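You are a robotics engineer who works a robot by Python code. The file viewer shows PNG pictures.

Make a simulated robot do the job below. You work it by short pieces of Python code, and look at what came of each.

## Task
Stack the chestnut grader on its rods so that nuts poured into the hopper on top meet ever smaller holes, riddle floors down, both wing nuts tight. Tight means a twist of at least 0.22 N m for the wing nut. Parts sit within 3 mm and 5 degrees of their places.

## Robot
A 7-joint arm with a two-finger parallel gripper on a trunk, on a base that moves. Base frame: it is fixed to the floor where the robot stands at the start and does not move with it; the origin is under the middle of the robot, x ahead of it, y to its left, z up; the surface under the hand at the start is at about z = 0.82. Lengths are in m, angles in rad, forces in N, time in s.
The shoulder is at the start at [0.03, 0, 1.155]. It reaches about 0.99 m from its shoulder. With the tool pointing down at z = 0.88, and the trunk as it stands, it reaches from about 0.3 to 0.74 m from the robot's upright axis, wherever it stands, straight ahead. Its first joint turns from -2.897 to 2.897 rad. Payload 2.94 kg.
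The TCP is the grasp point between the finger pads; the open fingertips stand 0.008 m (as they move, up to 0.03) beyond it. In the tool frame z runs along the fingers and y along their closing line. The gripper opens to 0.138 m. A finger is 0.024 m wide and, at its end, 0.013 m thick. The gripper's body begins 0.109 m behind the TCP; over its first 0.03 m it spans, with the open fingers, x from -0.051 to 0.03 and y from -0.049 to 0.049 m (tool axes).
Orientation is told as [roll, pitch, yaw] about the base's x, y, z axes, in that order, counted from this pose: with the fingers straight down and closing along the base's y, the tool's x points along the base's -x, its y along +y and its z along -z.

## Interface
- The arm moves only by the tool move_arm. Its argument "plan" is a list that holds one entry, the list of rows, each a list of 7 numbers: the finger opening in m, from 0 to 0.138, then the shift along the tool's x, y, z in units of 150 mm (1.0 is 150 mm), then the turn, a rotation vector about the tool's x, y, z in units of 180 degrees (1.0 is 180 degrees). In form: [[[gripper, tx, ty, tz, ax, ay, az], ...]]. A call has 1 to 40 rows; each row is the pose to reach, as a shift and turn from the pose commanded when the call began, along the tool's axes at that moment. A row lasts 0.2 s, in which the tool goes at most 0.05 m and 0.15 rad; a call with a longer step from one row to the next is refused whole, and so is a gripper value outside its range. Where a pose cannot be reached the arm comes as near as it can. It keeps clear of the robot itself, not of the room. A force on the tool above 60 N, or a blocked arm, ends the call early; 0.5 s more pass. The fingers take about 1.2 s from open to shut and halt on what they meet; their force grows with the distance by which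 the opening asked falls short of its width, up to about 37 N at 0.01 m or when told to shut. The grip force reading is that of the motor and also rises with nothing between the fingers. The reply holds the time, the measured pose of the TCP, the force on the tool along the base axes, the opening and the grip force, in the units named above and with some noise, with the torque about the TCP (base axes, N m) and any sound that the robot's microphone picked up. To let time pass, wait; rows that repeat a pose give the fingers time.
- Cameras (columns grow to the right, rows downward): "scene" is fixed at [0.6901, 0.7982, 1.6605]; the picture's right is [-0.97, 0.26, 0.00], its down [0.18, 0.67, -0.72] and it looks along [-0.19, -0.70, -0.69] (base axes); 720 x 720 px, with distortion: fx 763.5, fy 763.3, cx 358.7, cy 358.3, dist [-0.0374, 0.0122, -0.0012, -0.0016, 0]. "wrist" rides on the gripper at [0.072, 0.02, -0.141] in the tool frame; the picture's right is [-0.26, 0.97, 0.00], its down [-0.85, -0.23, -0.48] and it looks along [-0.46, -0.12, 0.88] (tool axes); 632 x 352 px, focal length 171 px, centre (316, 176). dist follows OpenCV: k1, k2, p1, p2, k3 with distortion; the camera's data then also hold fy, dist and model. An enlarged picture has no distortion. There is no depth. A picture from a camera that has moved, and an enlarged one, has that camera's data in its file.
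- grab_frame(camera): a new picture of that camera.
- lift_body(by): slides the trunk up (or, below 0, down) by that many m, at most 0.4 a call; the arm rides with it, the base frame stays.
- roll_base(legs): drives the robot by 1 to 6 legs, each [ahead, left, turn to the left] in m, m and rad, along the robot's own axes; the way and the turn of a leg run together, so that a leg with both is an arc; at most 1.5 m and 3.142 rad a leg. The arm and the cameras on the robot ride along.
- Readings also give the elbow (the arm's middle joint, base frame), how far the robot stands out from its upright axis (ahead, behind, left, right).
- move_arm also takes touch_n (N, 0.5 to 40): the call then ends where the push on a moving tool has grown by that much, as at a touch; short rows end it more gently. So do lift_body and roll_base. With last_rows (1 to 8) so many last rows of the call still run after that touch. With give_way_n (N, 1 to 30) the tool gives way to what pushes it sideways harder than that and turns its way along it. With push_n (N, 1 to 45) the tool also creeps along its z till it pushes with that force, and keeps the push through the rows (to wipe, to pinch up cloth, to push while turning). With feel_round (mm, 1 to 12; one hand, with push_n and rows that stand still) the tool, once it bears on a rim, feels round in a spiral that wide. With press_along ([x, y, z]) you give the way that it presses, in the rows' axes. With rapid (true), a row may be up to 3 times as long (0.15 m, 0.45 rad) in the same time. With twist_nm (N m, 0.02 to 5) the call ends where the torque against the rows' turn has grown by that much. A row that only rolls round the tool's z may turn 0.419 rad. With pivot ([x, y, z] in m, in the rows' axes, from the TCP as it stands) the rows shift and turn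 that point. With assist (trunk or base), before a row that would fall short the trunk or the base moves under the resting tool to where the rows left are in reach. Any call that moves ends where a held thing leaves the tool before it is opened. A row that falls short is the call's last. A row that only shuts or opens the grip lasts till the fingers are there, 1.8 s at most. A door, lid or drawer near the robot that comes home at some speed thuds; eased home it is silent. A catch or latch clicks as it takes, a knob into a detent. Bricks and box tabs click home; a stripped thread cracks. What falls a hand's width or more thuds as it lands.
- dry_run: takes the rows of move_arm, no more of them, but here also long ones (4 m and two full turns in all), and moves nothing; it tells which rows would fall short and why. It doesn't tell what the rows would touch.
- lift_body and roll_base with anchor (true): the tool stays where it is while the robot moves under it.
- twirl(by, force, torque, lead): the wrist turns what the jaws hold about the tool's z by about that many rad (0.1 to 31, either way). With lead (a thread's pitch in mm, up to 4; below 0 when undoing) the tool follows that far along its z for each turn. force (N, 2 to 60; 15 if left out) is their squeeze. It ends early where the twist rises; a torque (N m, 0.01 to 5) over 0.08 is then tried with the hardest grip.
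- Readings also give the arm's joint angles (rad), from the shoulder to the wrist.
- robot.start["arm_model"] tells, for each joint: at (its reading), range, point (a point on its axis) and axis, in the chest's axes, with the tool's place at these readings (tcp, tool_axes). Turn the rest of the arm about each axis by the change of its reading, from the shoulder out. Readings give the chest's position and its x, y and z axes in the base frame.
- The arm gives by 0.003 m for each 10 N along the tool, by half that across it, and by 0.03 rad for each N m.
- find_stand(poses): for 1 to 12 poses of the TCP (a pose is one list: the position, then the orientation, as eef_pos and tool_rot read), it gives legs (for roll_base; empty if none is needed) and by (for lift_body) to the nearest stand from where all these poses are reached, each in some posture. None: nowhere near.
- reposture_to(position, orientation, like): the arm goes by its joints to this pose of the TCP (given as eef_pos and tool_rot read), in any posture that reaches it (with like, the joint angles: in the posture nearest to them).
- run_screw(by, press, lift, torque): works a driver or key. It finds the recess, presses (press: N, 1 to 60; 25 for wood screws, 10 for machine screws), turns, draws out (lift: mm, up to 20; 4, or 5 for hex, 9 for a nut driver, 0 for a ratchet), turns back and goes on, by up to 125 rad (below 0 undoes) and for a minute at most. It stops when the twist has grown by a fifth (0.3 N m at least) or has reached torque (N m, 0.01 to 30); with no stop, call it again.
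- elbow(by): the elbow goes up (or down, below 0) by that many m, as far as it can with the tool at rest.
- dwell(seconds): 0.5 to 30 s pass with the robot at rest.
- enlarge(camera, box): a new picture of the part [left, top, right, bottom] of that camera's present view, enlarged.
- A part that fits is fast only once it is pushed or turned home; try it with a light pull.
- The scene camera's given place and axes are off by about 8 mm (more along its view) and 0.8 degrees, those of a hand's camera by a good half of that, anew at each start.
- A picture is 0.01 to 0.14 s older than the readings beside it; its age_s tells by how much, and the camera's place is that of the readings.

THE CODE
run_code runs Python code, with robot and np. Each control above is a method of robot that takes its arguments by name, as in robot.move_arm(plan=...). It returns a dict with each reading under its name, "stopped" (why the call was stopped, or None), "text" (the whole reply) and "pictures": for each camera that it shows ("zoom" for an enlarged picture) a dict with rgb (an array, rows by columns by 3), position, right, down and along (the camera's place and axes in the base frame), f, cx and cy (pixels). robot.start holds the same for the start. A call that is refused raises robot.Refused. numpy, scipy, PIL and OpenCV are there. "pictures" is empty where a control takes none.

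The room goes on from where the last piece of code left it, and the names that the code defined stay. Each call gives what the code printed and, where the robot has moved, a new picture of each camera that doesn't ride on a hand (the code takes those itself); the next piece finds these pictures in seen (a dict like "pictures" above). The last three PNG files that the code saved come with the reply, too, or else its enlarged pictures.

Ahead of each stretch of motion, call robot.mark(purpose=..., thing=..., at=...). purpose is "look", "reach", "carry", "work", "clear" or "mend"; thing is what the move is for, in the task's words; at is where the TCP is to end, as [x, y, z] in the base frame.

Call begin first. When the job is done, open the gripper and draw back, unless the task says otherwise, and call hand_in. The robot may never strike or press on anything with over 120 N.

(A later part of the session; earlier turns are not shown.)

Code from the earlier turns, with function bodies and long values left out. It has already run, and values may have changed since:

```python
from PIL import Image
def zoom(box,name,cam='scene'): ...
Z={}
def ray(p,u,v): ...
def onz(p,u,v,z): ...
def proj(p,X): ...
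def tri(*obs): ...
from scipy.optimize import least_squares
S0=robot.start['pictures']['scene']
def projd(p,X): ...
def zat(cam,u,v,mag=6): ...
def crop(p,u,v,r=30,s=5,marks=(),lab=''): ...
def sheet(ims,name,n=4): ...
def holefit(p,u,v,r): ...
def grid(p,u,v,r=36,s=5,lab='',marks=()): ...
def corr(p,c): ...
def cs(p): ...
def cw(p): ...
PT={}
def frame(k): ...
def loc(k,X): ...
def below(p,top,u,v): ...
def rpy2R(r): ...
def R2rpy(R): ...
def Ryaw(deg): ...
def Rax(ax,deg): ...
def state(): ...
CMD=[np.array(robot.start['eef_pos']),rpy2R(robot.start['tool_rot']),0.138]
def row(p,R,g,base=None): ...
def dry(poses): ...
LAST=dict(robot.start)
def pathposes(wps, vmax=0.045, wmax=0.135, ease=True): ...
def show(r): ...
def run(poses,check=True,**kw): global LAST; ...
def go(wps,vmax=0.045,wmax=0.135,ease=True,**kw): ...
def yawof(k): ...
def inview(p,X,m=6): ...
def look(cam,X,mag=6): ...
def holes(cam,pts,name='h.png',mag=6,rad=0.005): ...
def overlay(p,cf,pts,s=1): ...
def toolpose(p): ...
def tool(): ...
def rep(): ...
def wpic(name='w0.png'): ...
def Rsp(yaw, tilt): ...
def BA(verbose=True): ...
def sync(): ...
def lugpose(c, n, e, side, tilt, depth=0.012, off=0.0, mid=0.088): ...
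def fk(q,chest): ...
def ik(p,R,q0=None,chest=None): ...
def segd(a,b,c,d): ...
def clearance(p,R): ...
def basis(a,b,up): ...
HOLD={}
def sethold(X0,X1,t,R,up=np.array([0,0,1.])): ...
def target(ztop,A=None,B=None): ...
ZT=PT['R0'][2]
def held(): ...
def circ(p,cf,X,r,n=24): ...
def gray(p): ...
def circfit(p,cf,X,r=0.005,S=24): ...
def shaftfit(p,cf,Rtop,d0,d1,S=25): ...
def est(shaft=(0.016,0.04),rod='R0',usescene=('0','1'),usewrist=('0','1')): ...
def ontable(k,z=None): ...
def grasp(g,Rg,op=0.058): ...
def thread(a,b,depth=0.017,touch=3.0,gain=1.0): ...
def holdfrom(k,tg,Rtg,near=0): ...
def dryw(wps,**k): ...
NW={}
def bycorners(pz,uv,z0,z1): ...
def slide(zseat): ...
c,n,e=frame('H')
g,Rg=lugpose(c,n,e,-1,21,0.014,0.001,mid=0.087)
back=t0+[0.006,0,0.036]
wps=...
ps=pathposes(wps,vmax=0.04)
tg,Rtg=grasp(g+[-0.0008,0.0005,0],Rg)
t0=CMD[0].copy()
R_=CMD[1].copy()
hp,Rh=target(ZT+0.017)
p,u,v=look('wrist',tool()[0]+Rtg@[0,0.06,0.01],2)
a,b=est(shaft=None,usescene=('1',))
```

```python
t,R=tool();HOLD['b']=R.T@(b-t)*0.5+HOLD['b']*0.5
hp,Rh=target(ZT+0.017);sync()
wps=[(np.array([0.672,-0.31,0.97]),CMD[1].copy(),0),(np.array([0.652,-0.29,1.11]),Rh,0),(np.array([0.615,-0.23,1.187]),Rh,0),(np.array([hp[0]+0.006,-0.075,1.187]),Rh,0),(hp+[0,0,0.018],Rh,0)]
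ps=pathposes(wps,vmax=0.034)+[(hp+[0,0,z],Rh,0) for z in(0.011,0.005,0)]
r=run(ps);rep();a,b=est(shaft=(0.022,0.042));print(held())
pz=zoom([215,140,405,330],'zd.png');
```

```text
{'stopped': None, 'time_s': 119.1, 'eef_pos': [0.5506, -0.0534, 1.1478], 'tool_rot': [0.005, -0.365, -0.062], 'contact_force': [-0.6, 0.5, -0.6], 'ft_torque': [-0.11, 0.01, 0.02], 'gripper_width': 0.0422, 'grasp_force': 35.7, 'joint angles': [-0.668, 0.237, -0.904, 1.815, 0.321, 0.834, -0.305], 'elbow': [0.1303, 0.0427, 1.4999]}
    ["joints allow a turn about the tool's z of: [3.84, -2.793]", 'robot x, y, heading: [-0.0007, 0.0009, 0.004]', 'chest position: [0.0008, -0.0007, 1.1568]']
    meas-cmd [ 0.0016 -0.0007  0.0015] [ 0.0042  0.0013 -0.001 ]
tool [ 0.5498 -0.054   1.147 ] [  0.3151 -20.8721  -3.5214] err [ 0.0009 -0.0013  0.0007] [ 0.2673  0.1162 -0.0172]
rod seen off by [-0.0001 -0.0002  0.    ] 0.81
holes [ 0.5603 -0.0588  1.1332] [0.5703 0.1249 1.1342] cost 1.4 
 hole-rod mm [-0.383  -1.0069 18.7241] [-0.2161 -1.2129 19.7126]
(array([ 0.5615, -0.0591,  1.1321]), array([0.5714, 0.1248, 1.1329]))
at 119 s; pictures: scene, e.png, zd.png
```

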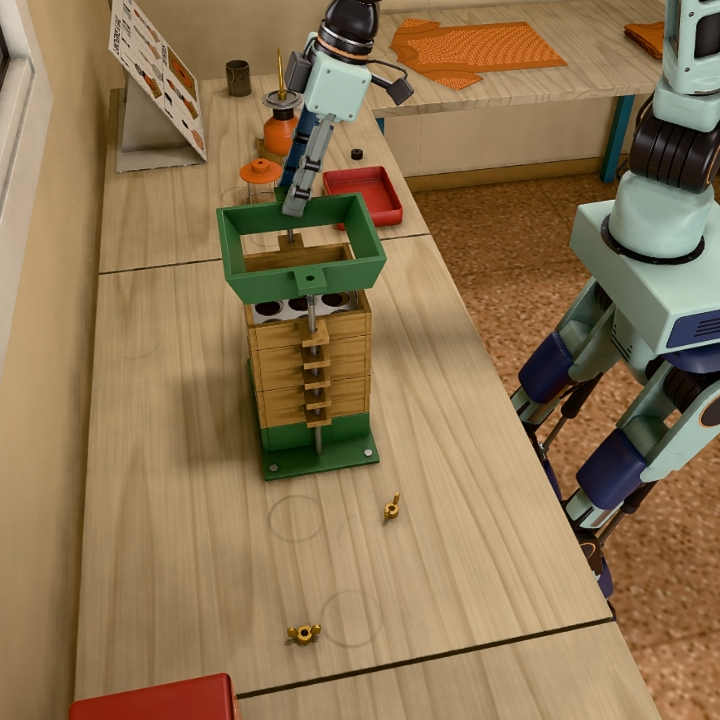

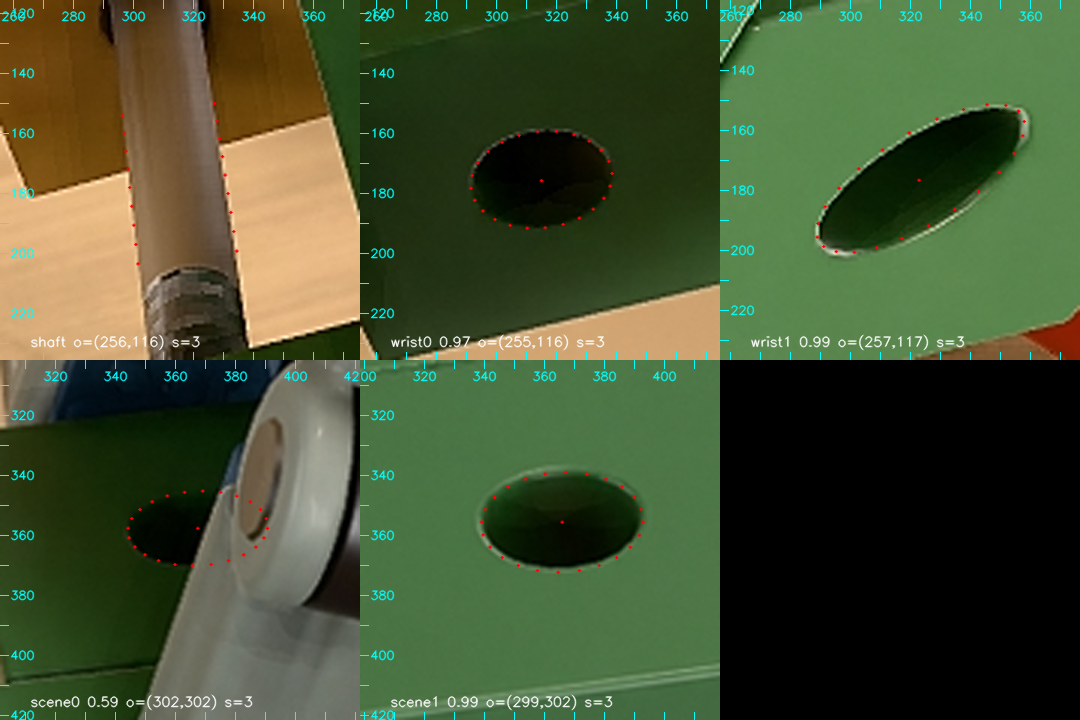

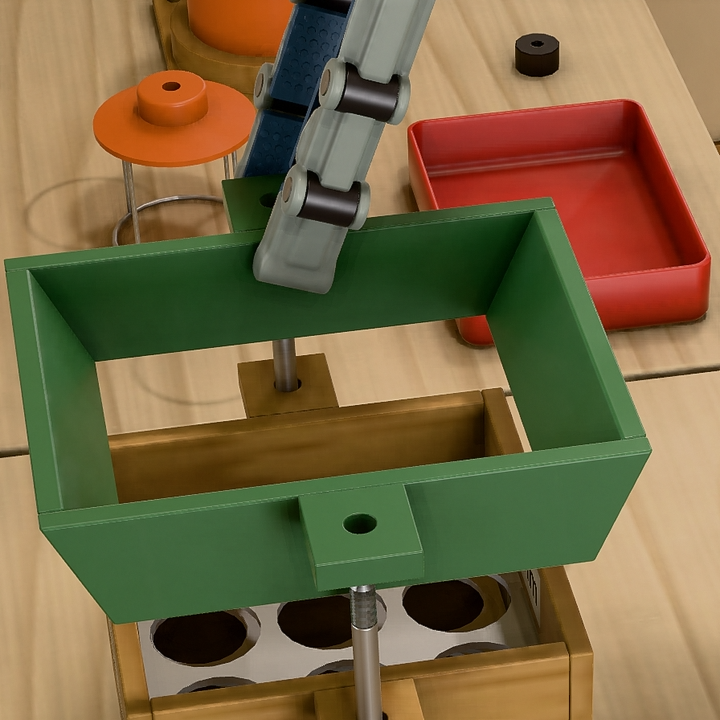

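```python
t,R=tool();HOLD['a'],HOLD['b']=R.T@(a-t),R.T@(b-t);sync()
z0=(a[2]+b[2])/2;hp,Rh=target(z0);tot=z0-1.098
zs=[.001,.004,.007,.011,.015,.019,.023,.027,.030]+list(np.arange(.032,tot+.006,.0018))
r=run([(hp-[0,0,z],Rh,0) for z in zs],touch_n=3.5);rep();print(held())
pz=zoom([215,165,405,355],'zd.png');wpic();
```

```text
{'stopped': "stopped in row 14: the force on the tool changed by as much as was asked; the commanded pose now lies on the row's line, as far along as the tool got", 'time_s': 122.3, 'eef_pos': [0.5492, -0.0519, 1.1118], 'tool_rot': [0.002, -0.368, -0.058], 'contact_force': [0.4, 0.2, -0.3], 'ft_torque': [-0.08, 0.12, -0.03], 'gripper_width': 0.0422, 'grasp_force': 35.9, 'joint angles': [-0.632, 0.272, -0.866, 1.883, 0.375, 0.74, -0.353], 'elbow': [0.1425, 0.0494, 1.499]}
    ["joints allow a turn about the tool's z of: [3.84, -2.793]", 'robot x, y, heading: [-0.0007, 0.0009, 0.004]', 'chest position: [0.0005, -0.0007, 1.1568]', "stopped in row 14: the force on the tool changed by as much as was asked; the commanded pose now lies on the row's line, as far along as the tool got"]
    meas-cmd [0. 0. 0.] [0. 0. 0.]
tool [ 0.5498 -0.0538  1.1139] [  0.0424 -21.2038  -3.5202] err [ 0.0006 -0.0019  0.0021] [-0.0743 -0.1147 -0.2231]
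(array([ 0.5603, -0.0587,  1.1002]), array([0.5706, 0.125 , 1.1003]))
at 122 s; pictures: scene, zd.png, w0.png
```

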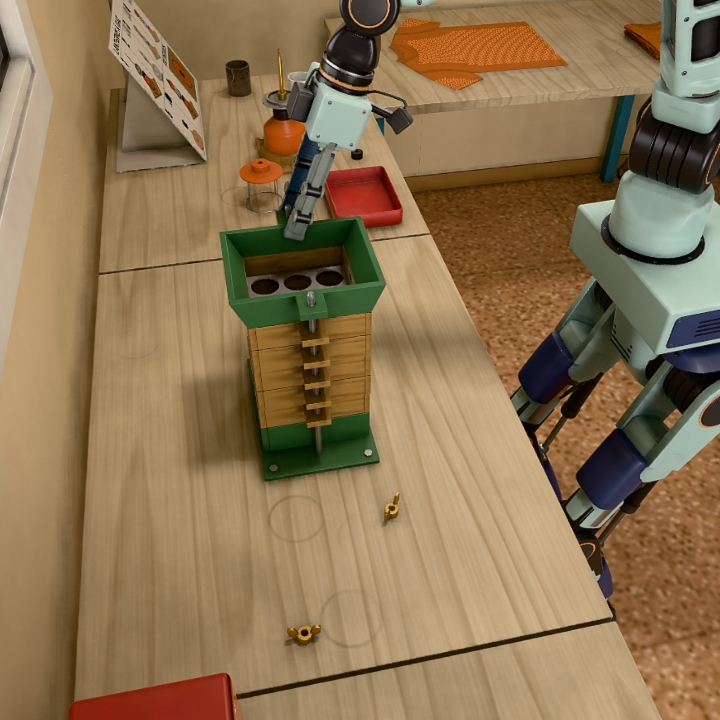

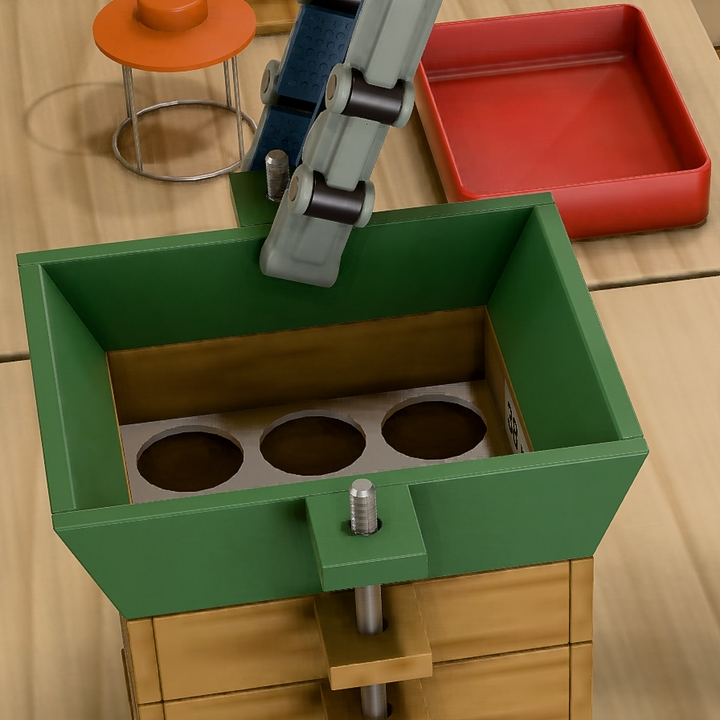

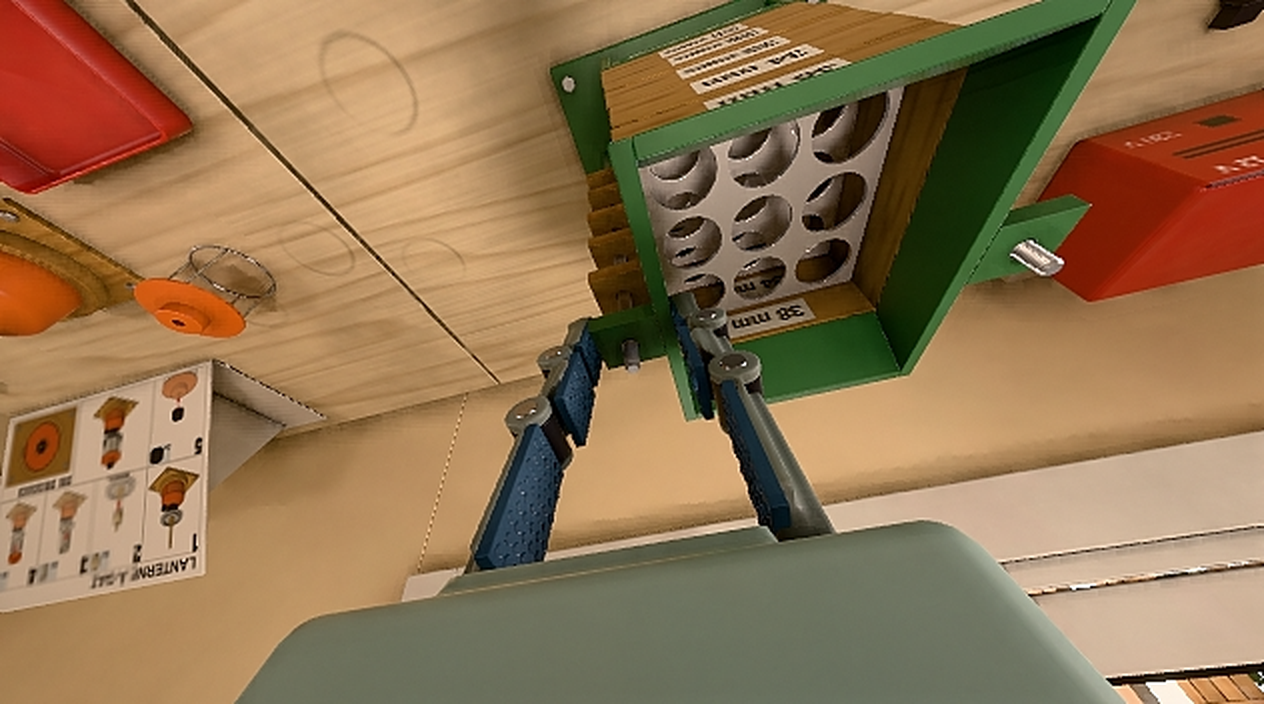

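```python
def w15(u,v): return ((u+.5)/1.5-.5,(v+.5)/1.5-.5)
def T2(k,s,w_): 
    X,e=tri((cs(Z[k]),*s),(cw(NW[k]),*w15(*w_)));return X,e[0]
for k,lst in {'n1':[((356,362),(474,263)),((423,188),(426,364)),((297,383),(462,236))],'n2':[((364,345),(470,264)),((517,262),(335,283)),((203,298),(575,226))]}.items():
    o=[T2(k,*a) for a in lst];print(k,o);d=o[1][0]-o[2][0];print('  wing dir',np.degrees(np.arctan2(d[1],d[0])),np.linalg.norm(d),PT[k])
p=cs(Z['n2']);zh=PT['n2'][2]
print('hub dia',np.linalg.norm(onz(p,273,358,zh)-onz(p,452,335,zh)))
p=cs(Z['n1']);print('hub dia',np.linalg.norm(onz(p,274,368,zh)-onz(p,439,358,zh)),'bore',np.linalg.norm(onz(p,313,364,zh)-onz(p,398,360,zh)))
top=onz(p,362,432,zh);print('hub bottom',below(p,top,365,490),top)
# side profile of n2's wings in their own plane
p=cs(Z['n2']);c=PT['n2'];a=T2('n2',(517,262),(335,283))[0];b=T2('n2',(203,298),(575,226))[0];e=(a-b)*[1,1,0];e/=np.linalg.norm(e);n=np.array([e[1],-e[0],0]);n*=np.sign(n[1])
for uv in [(563,290),(550,345),(463,384),(497,283),(438,352),(180,388),(158,325),(235,316),(297,370),(276,408)]:
    o,d=ray(p,*uv);X=o+d*((c+0.0018*n-o)@n)/(d@n);print(uv,np.round([(X-c)@e*1000,(X[2]-c[2])*1000],1))
```

```text
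n1 [(array([0.5009, 0.2421, 0.8317]), np.float64(0.00023315508499279964)), (array([0.4902, 0.2306, 0.8433]), np.float64(0.0008206038713623258)), (array([0.5109, 0.2519, 0.8437]), np.float64(0.0011040680651514367))]
  wing dir -134.16106394671135 0.029790963263403386 [0.5009 0.2415 0.8313]
n2 [(array([0.6459, 0.3804, 0.8319]), np.float64(0.00024748557323889454)), (array([0.6313, 0.3818, 0.8432]), np.float64(0.00038585156463614344)), (array([0.6608, 0.378 , 0.8441]), np.float64(0.00016366445660663542))]
  wing dir 172.73047958131417 0.029785926477119307 [0.6462 0.38   0.8313]
hub dia 0.017268545932090665
hub dia 0.01806153585029906 bore 0.009290984993221028
hub bottom [0.5021 0.2506 0.8204] [0.5027 0.2504 0.8313]
(563, 290) [19.4  9.3]
(550, 345) [17.8 -1.4]
(463, 384) [ 9.1 -7.1]
(497, 283) [13.2 12.4]
(438, 352) [7.  0.1]
(180, 388) [-17.8  -0.6]
(158, 325) [-19.1  12.6]
(235, 316) [-11.8  12.4]
(297, 370) [-6.5  0. ]
(276, 408) [-9.  -7.1]
at 122 s; pictures: none, as the robot has not moved
```

```python
sync();t0=CMD[0].copy();Rh=CMD[1].copy()
N1=np.array([0.5009,0.2418,0.8313]);Rn=Ryaw(45.8)
back=t0-0.055*Rh[:,2]
gN=np.array([N1[0],N1[1],0.8528])
wps=[(back,Rh,0.058),(np.array([0.47,0.09,1.175]),Rsp(20,8),0.036),(np.array([0.47,0.225,1.08]),Rn,0.036),(gN+[-0.003,0,0.09],Rn,0.036),(gN+[0,0,0.032],Rn,0.036)]
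ps=pathposes(wps,vmax=0.042)
print(robot.dry_run(plan=[[row(*a) for a in ps+[(gN,Rn,0.036)]]])['text']);print(np.array([p[0] for p in ps]))
robot.mark(purpose='clear',thing='hopper',at=back.tolist())
r=run([(t0,Rh,0.058)])
robot.mark(purpose='reach',thing='wing nut',at=gN.tolist())
r=run(ps);t,R=rep();wpic()
pw,u,v=look('wrist',N1,5);psn,u2,v2=look('scene',N1+[0,0,0.01],6)
a_=np.linspace(0,2*np.pi,16,endpoint=False);ring=lambda X,r_:[X+[r_*np.cos(q),r_*np.sin(q),0] for q in a_]
tips=lambda t,R,w_,z=0.03:[t+R@[x,y*w_/2,z] for x in(-.012,.012) for y in(-1,1)]
sheet([overlay(pw,cw,ring(N1,.009)+tips(t,R,.036),1.5),overlay(psn,cs,ring(N1,.009)+tips(t,R,.036))],'f.png')
```

```text
every row is in reach
[[ 0.5435 -0.0537  1.1351]
 [ 0.5242 -0.0499  1.167 ]
 [ 0.5018 -0.0171  1.1715]
 [ 0.486   0.0198  1.1735]
 [ 0.4744  0.0582  1.1747]
 [ 0.47    0.0972  1.1746]
 [ 0.47    0.1334  1.1642]
 [ 0.47    0.1678  1.1449]
 [ 0.47    0.1988  1.1193]
 [ 0.47    0.2225  1.087 ]
 [ 0.4744  0.2321  1.0484]
 [ 0.4843  0.2377  1.0098]
 [ 0.4938  0.241   0.9709]
 [ 0.4988  0.2418  0.931 ]
 [ 0.5006  0.2418  0.8989]
 [ 0.5009  0.2418  0.8848]]
{'stopped': None, 'time_s': 123.0, 'eef_pos': [0.5492, -0.0519, 1.1118], 'tool_rot': [-0.001, -0.368, -0.058], 'contact_force': [-0.1, -0.8, -0.6], 'ft_torque': [-0.03, -0.03, 0.0], 'gripper_width': 0.0582, 'grasp_force': 0.0, 'joint angles': [-0.632, 0.272, -0.866, 1.883, 0.374, 0.74, -0.353], 'elbow': [0.1425, 0.0494, 1.499]}
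    ['mean force: [0.1, 0.28, -0.06]', "joints allow a turn about the tool's z of: [3.84, -2.793]", 'robot x, y, heading: [-0.0007, 0.0009, 0.004]', 'chest position: [0.0006, -0.0007, 1.1568]']
    meas-cmd [-0.0006  0.0019 -0.0021] [-0.0015  0.0022  0.0028]
{'stopped': None, 'time_s': 126.5, 'eef_pos': [0.4994, 0.2428, 0.8847], 'tool_rot': [0.0, 0.003, 0.805], 'contact_force': [-0.6, -1.1, -0.1], 'ft_torque': [0.0, 0.0, 0.02], 'gripper_width': 0.0361, 'grasp_force': 0.0, 'joint angles': [-0.803, 0.81, -0.454, 1.663, 0.464, 0.778, -0.668], 'elbow': [0.2362, 0.1912, 1.383]}
    ["joints allow a turn about the tool's z of: [4.014, -3.491]", 'robot x, y, heading: [-0.0007, 0.0009, 0.004]', 'chest position: [0.0007, -0.0006, 1.1573]']
    meas-cmd [-0.0015  0.001  -0.0001] [-0.0022  0.0021  0.0056]
tool [0.499  0.2405 0.8839] [-0.1641  0.1695 46.1297] err [-0.0019 -0.0013 -0.0009] [-0.2359 -0.0002  0.33  ]
at 127 s; pictures: scene, w0.png, f.png
```

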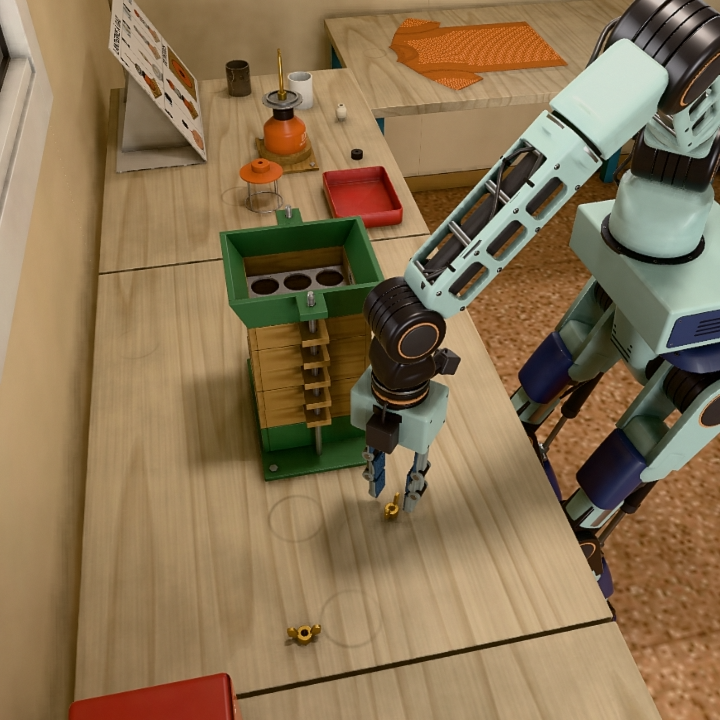

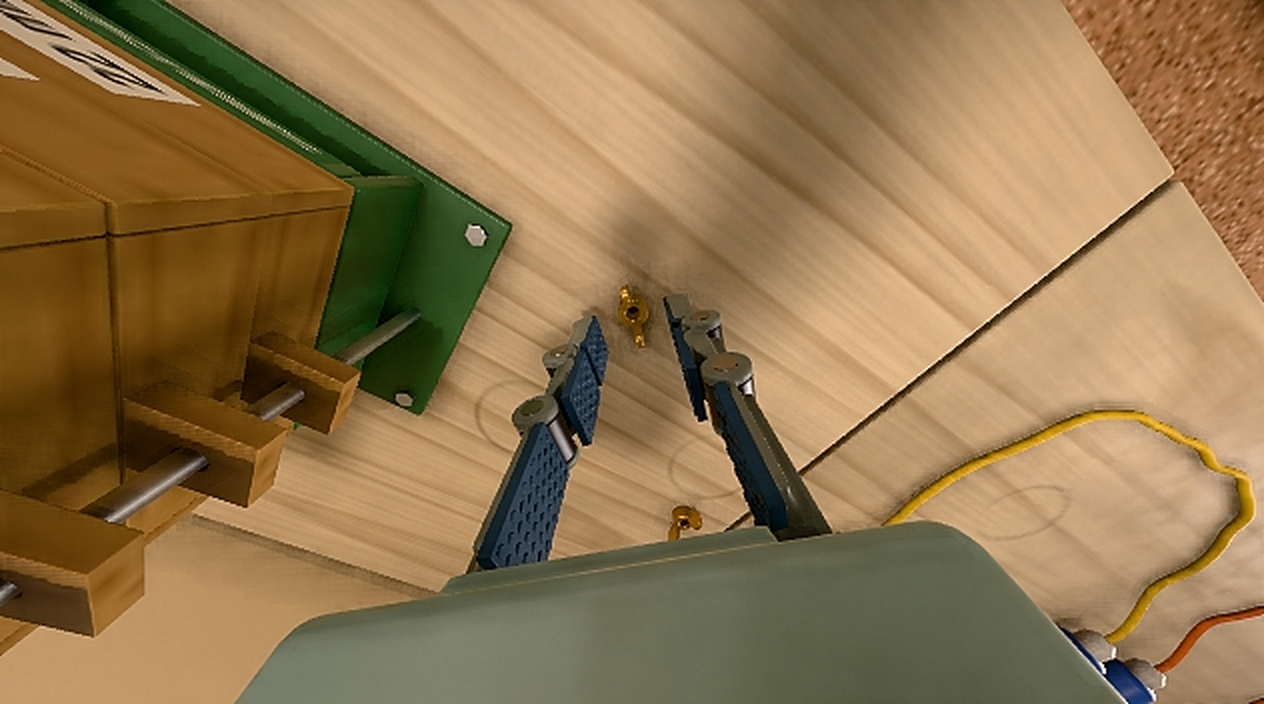

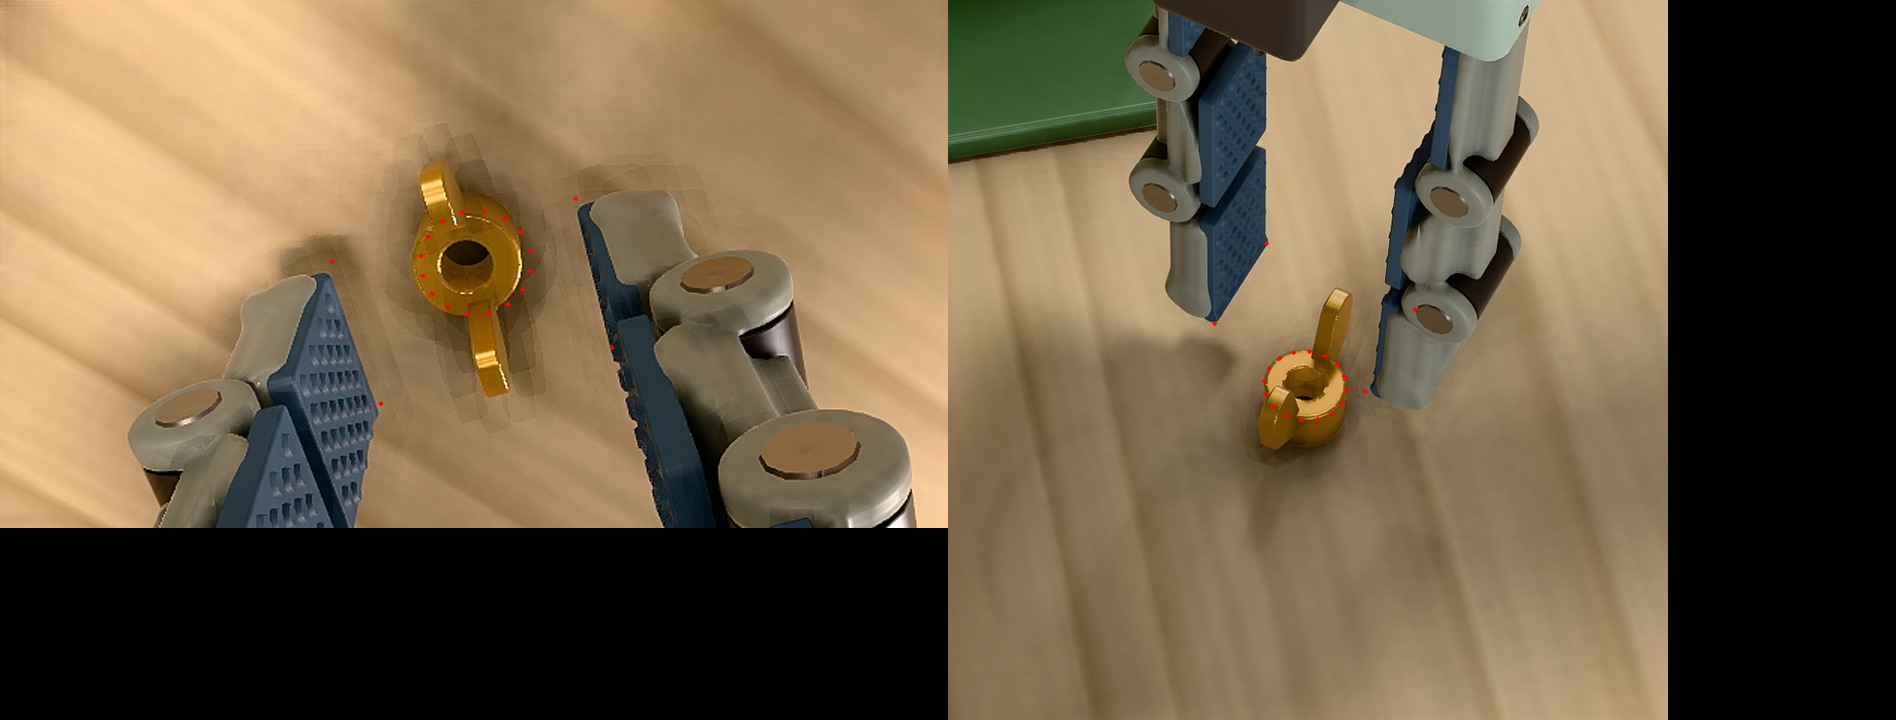

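```python
Nw=onz(cw(pw),*w15(467,265.5),0.8313);print(Nw,R.T@(Nw-t))
gN=np.array([Nw[0],Nw[1],0.8526])
sync()
r=run(pathposes([(gN,Rn,0.036)],vmax=0.012))
t,R=rep()
pw,u,v=look('wrist',Nw,6);psn,u2,v2=look('scene',N1+[0,0,0.01],6)
sheet([overlay(pw,cw,ring(Nw,.009)+tips(t,R,.036)+[t+R@[0,0,t[2]-0.8313]],1.5),overlay(psn,cs,ring(N1,.009)+tips(t,R,.036))],'f.png')
```

```text
[0.502  0.2408 0.8313] [-0.0025 -0.0017  0.0526]
{'stopped': None, 'time_s': 127.6, 'eef_pos': [0.502, 0.2433, 0.8519], 'tool_rot': [0.003, -0.002, 0.795], 'contact_force': [0.3, -0.1, 0.1], 'ft_torque': [-0.04, -0.01, -0.02], 'gripper_width': 0.0361, 'grasp_force': 0.0, 'joint angles': [-0.771, 0.869, -0.415, 1.653, 0.49, 0.721, -0.681], 'elbow': [0.2495, 0.1995, 1.3678]}
    ["joints allow a turn about the tool's z of: [4.014, -3.491]", 'robot x, y, heading: [-0.0007, 0.0009, 0.004]', 'chest position: [0.0006, -0.0007, 1.1573]']
    meas-cmd [ 0.      0.0025 -0.0007] [ 0.0035  0.0007 -0.0044]
tool [0.502  0.2418 0.8526] [ 0.1601 -0.2365 45.5482] err [0.    0.001 0.   ] [ 0.281  -0.0507 -0.2515]
at 128 s; pictures: scene, f.png
```

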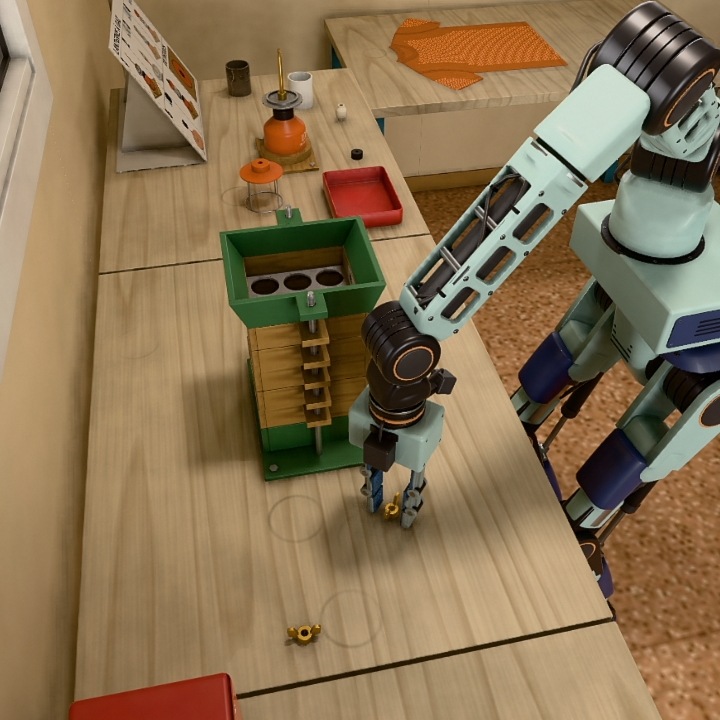

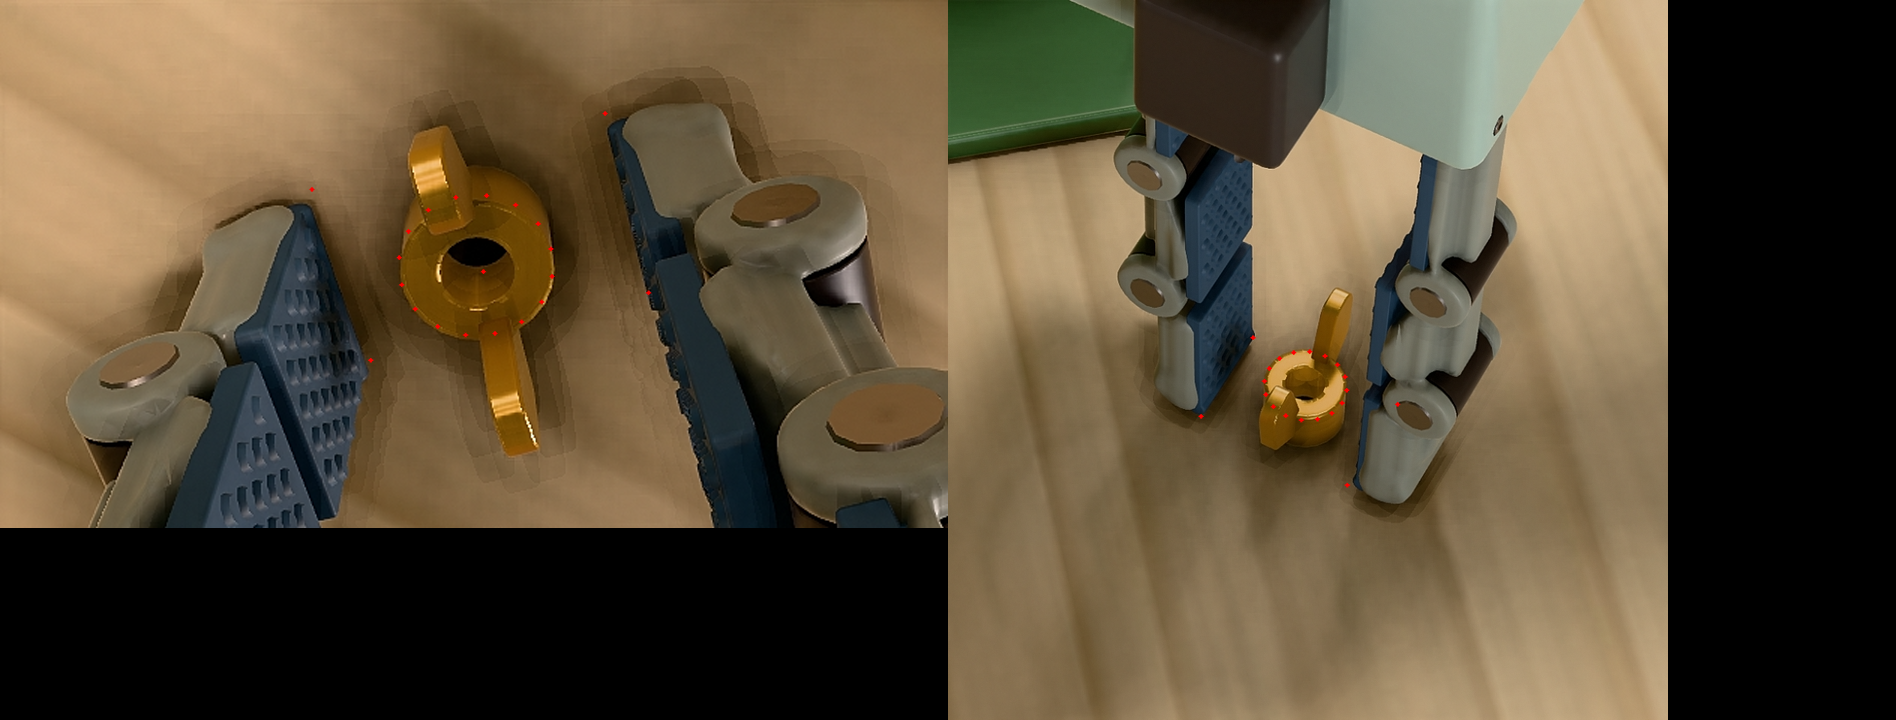

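```python
r=run([(CMD[0].copy(),Rn,0.0)])
t,R=rep();pg,u,v=look('wrist',t+R@[0,0,0.0213],6);im0=overlay(pg,cw,ring(t+R@[0,0,0.0213],.009)+[t+R@[0,0,0.0213]],1.5)
assert 0.014<LAST['gripper_width']<0.021
sync();t0=CMD[0].copy()
hp=PT['R0']+[0,0,0.040];Rh=Ryaw(100)
robot.mark(purpose='carry',thing='wing nut',at=(PT['R0']+[0,0,0.03]).tolist())
wps=[(t0+[0,0,0.07],CMD[1].copy(),0),(np.array([0.50,0.232,1.06]),Ryaw(50),0),(np.array([0.52,0.16,1.178]),Ryaw(70),0),(np.array([0.558,-0.035,1.182]),Rh,0),(hp+[0,0,0.014],Rh,0)]
ps=pathposes(wps,vmax=0.04)+[(hp+[0,0,z],Rh,0) for z in(0.007,0.002,0)]
r=run(ps);t,R=rep()
def nutviews(rod,name='f.png',zhub=0.0213):
    t,R=tool();Hc=t+R@[0,0,zhub]
    pw,u,v=look('wrist',Hc,6);psn,u2,v2=look('scene',(Hc+PT[rod])/2,6)
    a=overlay(pw,cw,ring(Hc,.009)+[Hc]+ring(PT[rod],.00275)[::2],1.5)
    sub=dict(psn);sub['rgb']=psn['rgb'][180:540,180:540];sub['cx']=psn['cx']-180;sub['cy']=psn['cy']-180
    b=overlay(sub,cs,ring(Hc,.009)+[Hc]+ring(Hc+R@[0,0,.0107],.009)+[PT[rod]],2)
    sheet([a,b],name);return pw,sub
pw,psn=nutviews('R0');Image.fromarray(im0).save('g.png')
```

```text
{'stopped': None, 'time_s': 128.4, 'eef_pos': [0.502, 0.2433, 0.8519], 'tool_rot': [0.003, -0.002, 0.795], 'contact_force': [0.1, 0.1, -0.1], 'ft_torque': [-0.01, 0.0, 0.02], 'gripper_width': 0.0182, 'grasp_force': 37.3, 'joint angles': [-0.771, 0.869, -0.415, 1.653, 0.49, 0.721, -0.681], 'elbow': [0.2495, 0.1995, 1.3678]}
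    ['mean force: [-0.37, -0.1, -0.11]', "joints allow a turn about the tool's z of: [4.014, -3.491]", 'robot x, y, heading: [-0.0007, 0.0009, 0.004]', 'chest position: [0.0006, -0.0007, 1.1573]']
    meas-cmd [ 0.      0.0025 -0.0007] [ 0.0035  0.0007 -0.0044]
tool [0.502  0.2417 0.8527] [ 0.1711 -0.255  45.5465] err [0.0001 0.0009 0.0001] [ 0.302  -0.0558 -0.2531]
{'stopped': None, 'time_s': 132.5, 'eef_pos': [0.5632, -0.0543, 1.1546], 'tool_rot': [0.002, 0.004, 1.75], 'contact_force': [-0.3, -0.1, -0.8], 'ft_torque': [0.0, 0.02, -0.02], 'gripper_width': 0.0182, 'grasp_force': 37.0, 'joint angles': [-0.227, 0.485, -0.492, 1.337, 0.222, 1.374, -2.007], 'elbow': [0.224, 0.0316, 1.4586]}
    ["joints allow a turn about the tool's z of: [5.585, -1.047]", 'robot x, y, heading: [-0.0007, 0.0009, 0.004]', 'chest position: [0.0006, -0.0007, 1.1565]']
    meas-cmd [0.0026 0.0035 0.0001] [-0.0043  0.0013  0.0047]
tool [ 0.5646 -0.057   1.1538] [  0.199    0.2043 100.1262] err [ 0.004   0.0008 -0.0007] [-0.236   0.1602  0.1258]
at 133 s; pictures: scene, f.png, g.png
```

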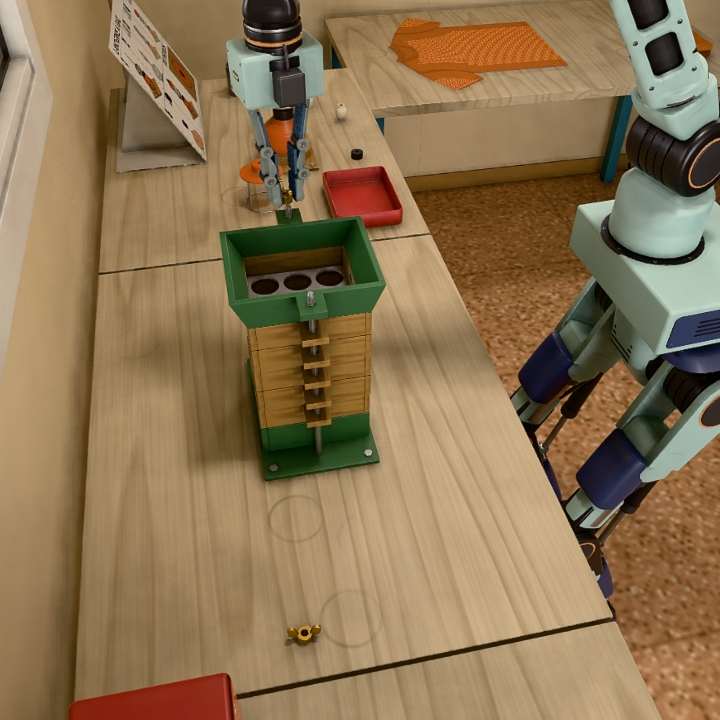

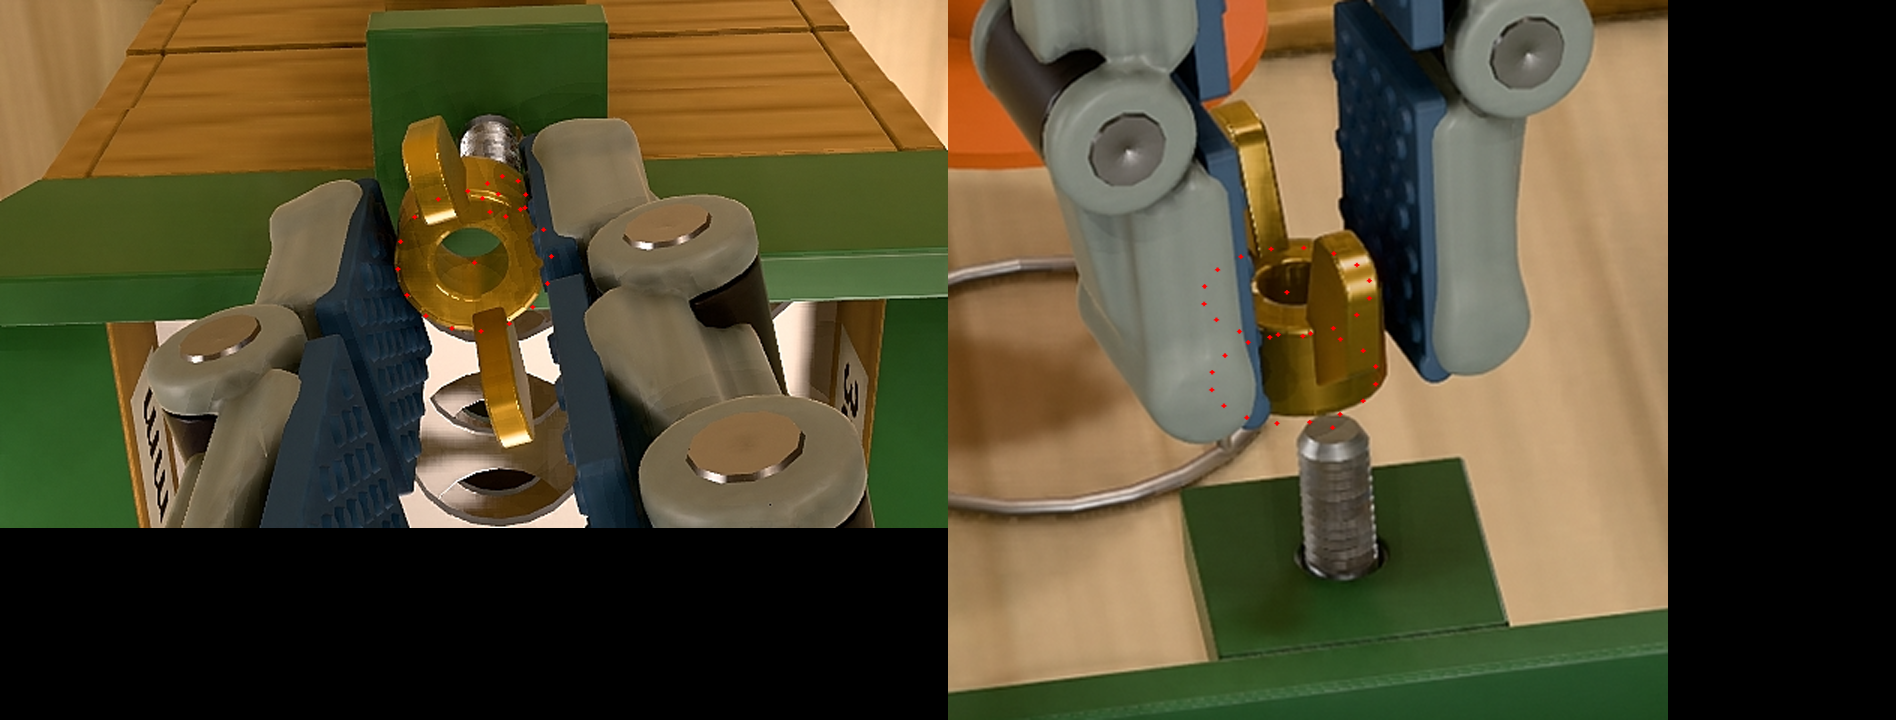

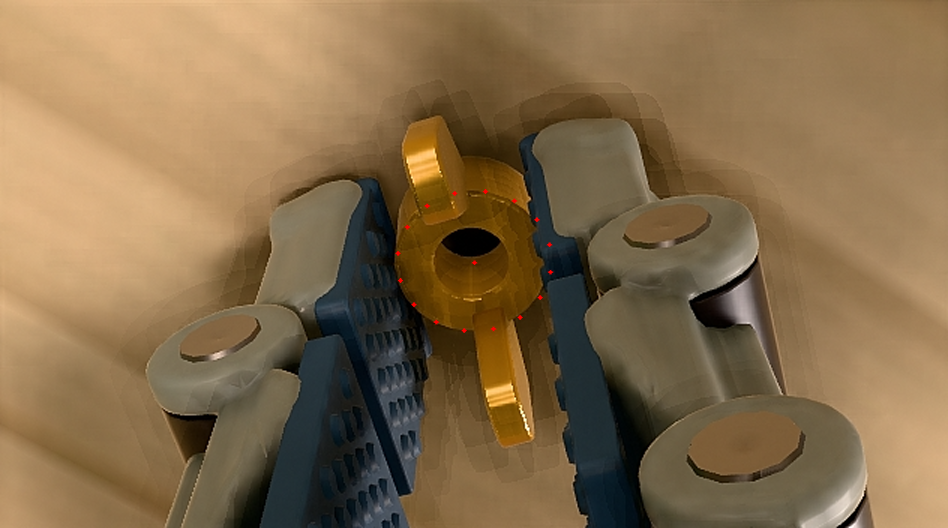

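```python
def s2(u,v): return ((u-948+.5)/2-.5,(v+.5)/2-.5)
def nutoff(rod,pw,psn,lug_s,lug_w,dpix,zl=1.0995):
    t,R=tool();Hc=t+R@[0,0,0.0213]
    L=[onz(cs(psn),*s2(*a),zl) for a in lug_s];uv0=proj(cs(psn),Hc)[0]+np.array(dpix)/2
    def f(d):
        P_=cw(pw);P_['position']=P_['position']+d
        r=[proj(P_,X)[0]-w15(*a) for X,a in zip(L,lug_w)]+[proj(cs(psn),Hc+d)[0]-uv0]
        return np.concatenate(r)
    s=least_squares(f,np.zeros(3),x_scale=.001);print('lug',L,'pose error mm',s.x*1000,'res',np.round(s.fun,1))
    B=Hc+s.x+R@[0,0,0.0107];print('nut bottom - rod tip mm',(B-PT[rod])*1000);return B-PT[rod]
off=nutoff('R0',pw,psn,[(1182,490),(1461,458)],[(367,29),(607,26)],(9,-12))
```

```text
lug [array([ 0.5756, -0.073 ,  1.0995]), array([ 0.5444, -0.0713,  1.0995])] pose error mm [-1.01    2.4467  2.7648] res [ 1.9  2.  -0.6 -1.9  1.4  0. ]
nut bottom - rod tip mm [ 2.9007  3.1211 10.048 ]
at 133 s; pictures: none, as the robot has not moved
```

```python
for zl in(1.0978,1.0982,1.0986): off=nutoff('R0',pw,psn,[(1182,490),(1461,458)],[(367,29),(607,26)],(9,-12),zl)
print(tool()[0]-PT['R0'],np.array(LAST['eef_pos'])-PT['R0'],fk(LAST['joint angles'],np.array(LAST['chest position']))[0][7]-PT['R0'])
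p,u,v=look('wrist',PT['R0']-[0,0,.0165],6)
Image.fromarray(overlay(p,cw,ring(PT['R0']-[0,0,.0163],.005),2)).save('g.png')
```

```text
lug [array([ 0.5752, -0.0756,  1.0978]), array([ 0.544 , -0.074 ,  1.0978])] pose error mm [-1.4084 -0.198   1.1365] res [ 1.7  2.  -0.4 -1.9  1.4  0. ]
nut bottom - rod tip mm [2.5023 0.4764 8.4197]
lug [array([ 0.5753, -0.075 ,  1.0982]), array([ 0.5441, -0.0733,  1.0982])] pose error mm [-1.3147  0.4243  1.5196] res [ 1.7  2.  -0.4 -1.9  1.4  0. ]
nut bottom - rod tip mm [2.596  1.0987 8.8028]
lug [array([ 0.5754, -0.0744,  1.0986]), array([ 0.5442, -0.0727,  1.0986])] pose error mm [-1.2209  1.0466  1.9027] res [ 1.8  2.  -0.5 -1.9  1.4  0. ]
nut bottom - rod tip mm [2.6898 1.721  9.1859]
[0.004  0.0008 0.0393] [0.0026 0.0035 0.0401] [0.003  0.0013 0.039 ]
at 133 s; pictures: g.png
```

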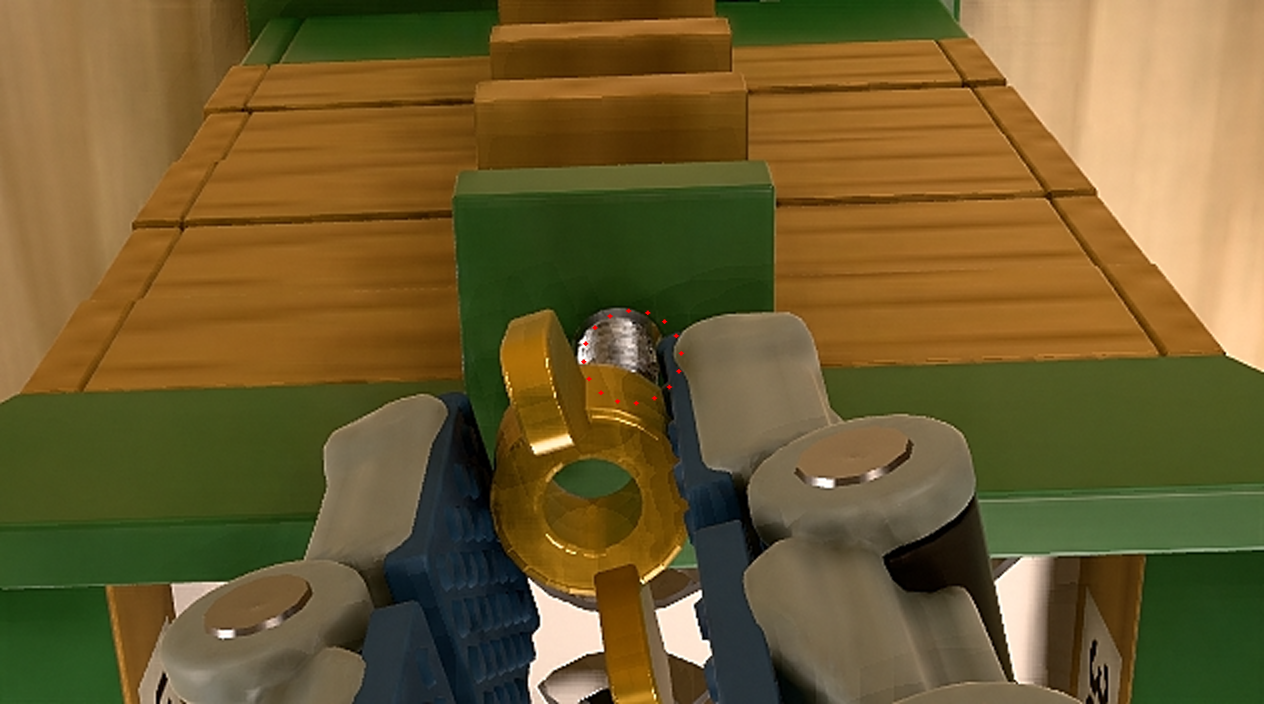

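```python
sync();t0=CMD[0].copy()
d=np.array([-0.0027,-0.0011,0])
r=run([(t0+d*0.7+[0,0,-0.002],Rh,0),(t0+d+[0,0,-0.0045],Rh,0),(t0+d+[0,0,-0.0063],Rh,0)])
def poses(rod): print('tool/eef/fk - rod mm',np.round((tool()[0]-PT[rod])*1000,1),np.round((np.array(LAST['eef_pos'])-PT[rod])*1000,1),np.round((fk(LAST['joint angles'],np.array(LAST['chest position']))[0][7]-PT[rod])*1000,1))
poses('R0');pw,psn=nutviews('R0')
```

```text
{'stopped': None, 'time_s': 133.6, 'eef_pos': [0.5603, -0.0559, 1.1475], 'tool_rot': [-0.003, -0.002, 1.749], 'contact_force': [-0.1, 0.6, 0.3], 'ft_torque': [0.04, 0.02, -0.01], 'gripper_width': 0.0182, 'grasp_force': 37.2, 'joint angles': [-0.223, 0.478, -0.489, 1.365, 0.227, 1.354, -2.016], 'elbow': [0.2192, 0.0252, 1.4617]}
    ["joints allow a turn about the tool's z of: [5.585, -1.047]", 'robot x, y, heading: [-0.0007, 0.0009, 0.004]', 'chest position: [0.0007, -0.0007, 1.1565]']
    meas-cmd [-0.0016  0.0022  0.    ] [ 0.0025 -0.0026  0.0037]
tool/eef/fk - rod mm [ 0.2  1.5 32.8] [-0.3  1.9 33. ] [-0.2  0.2 32.7]
at 134 s; pictures: scene, f.png
```

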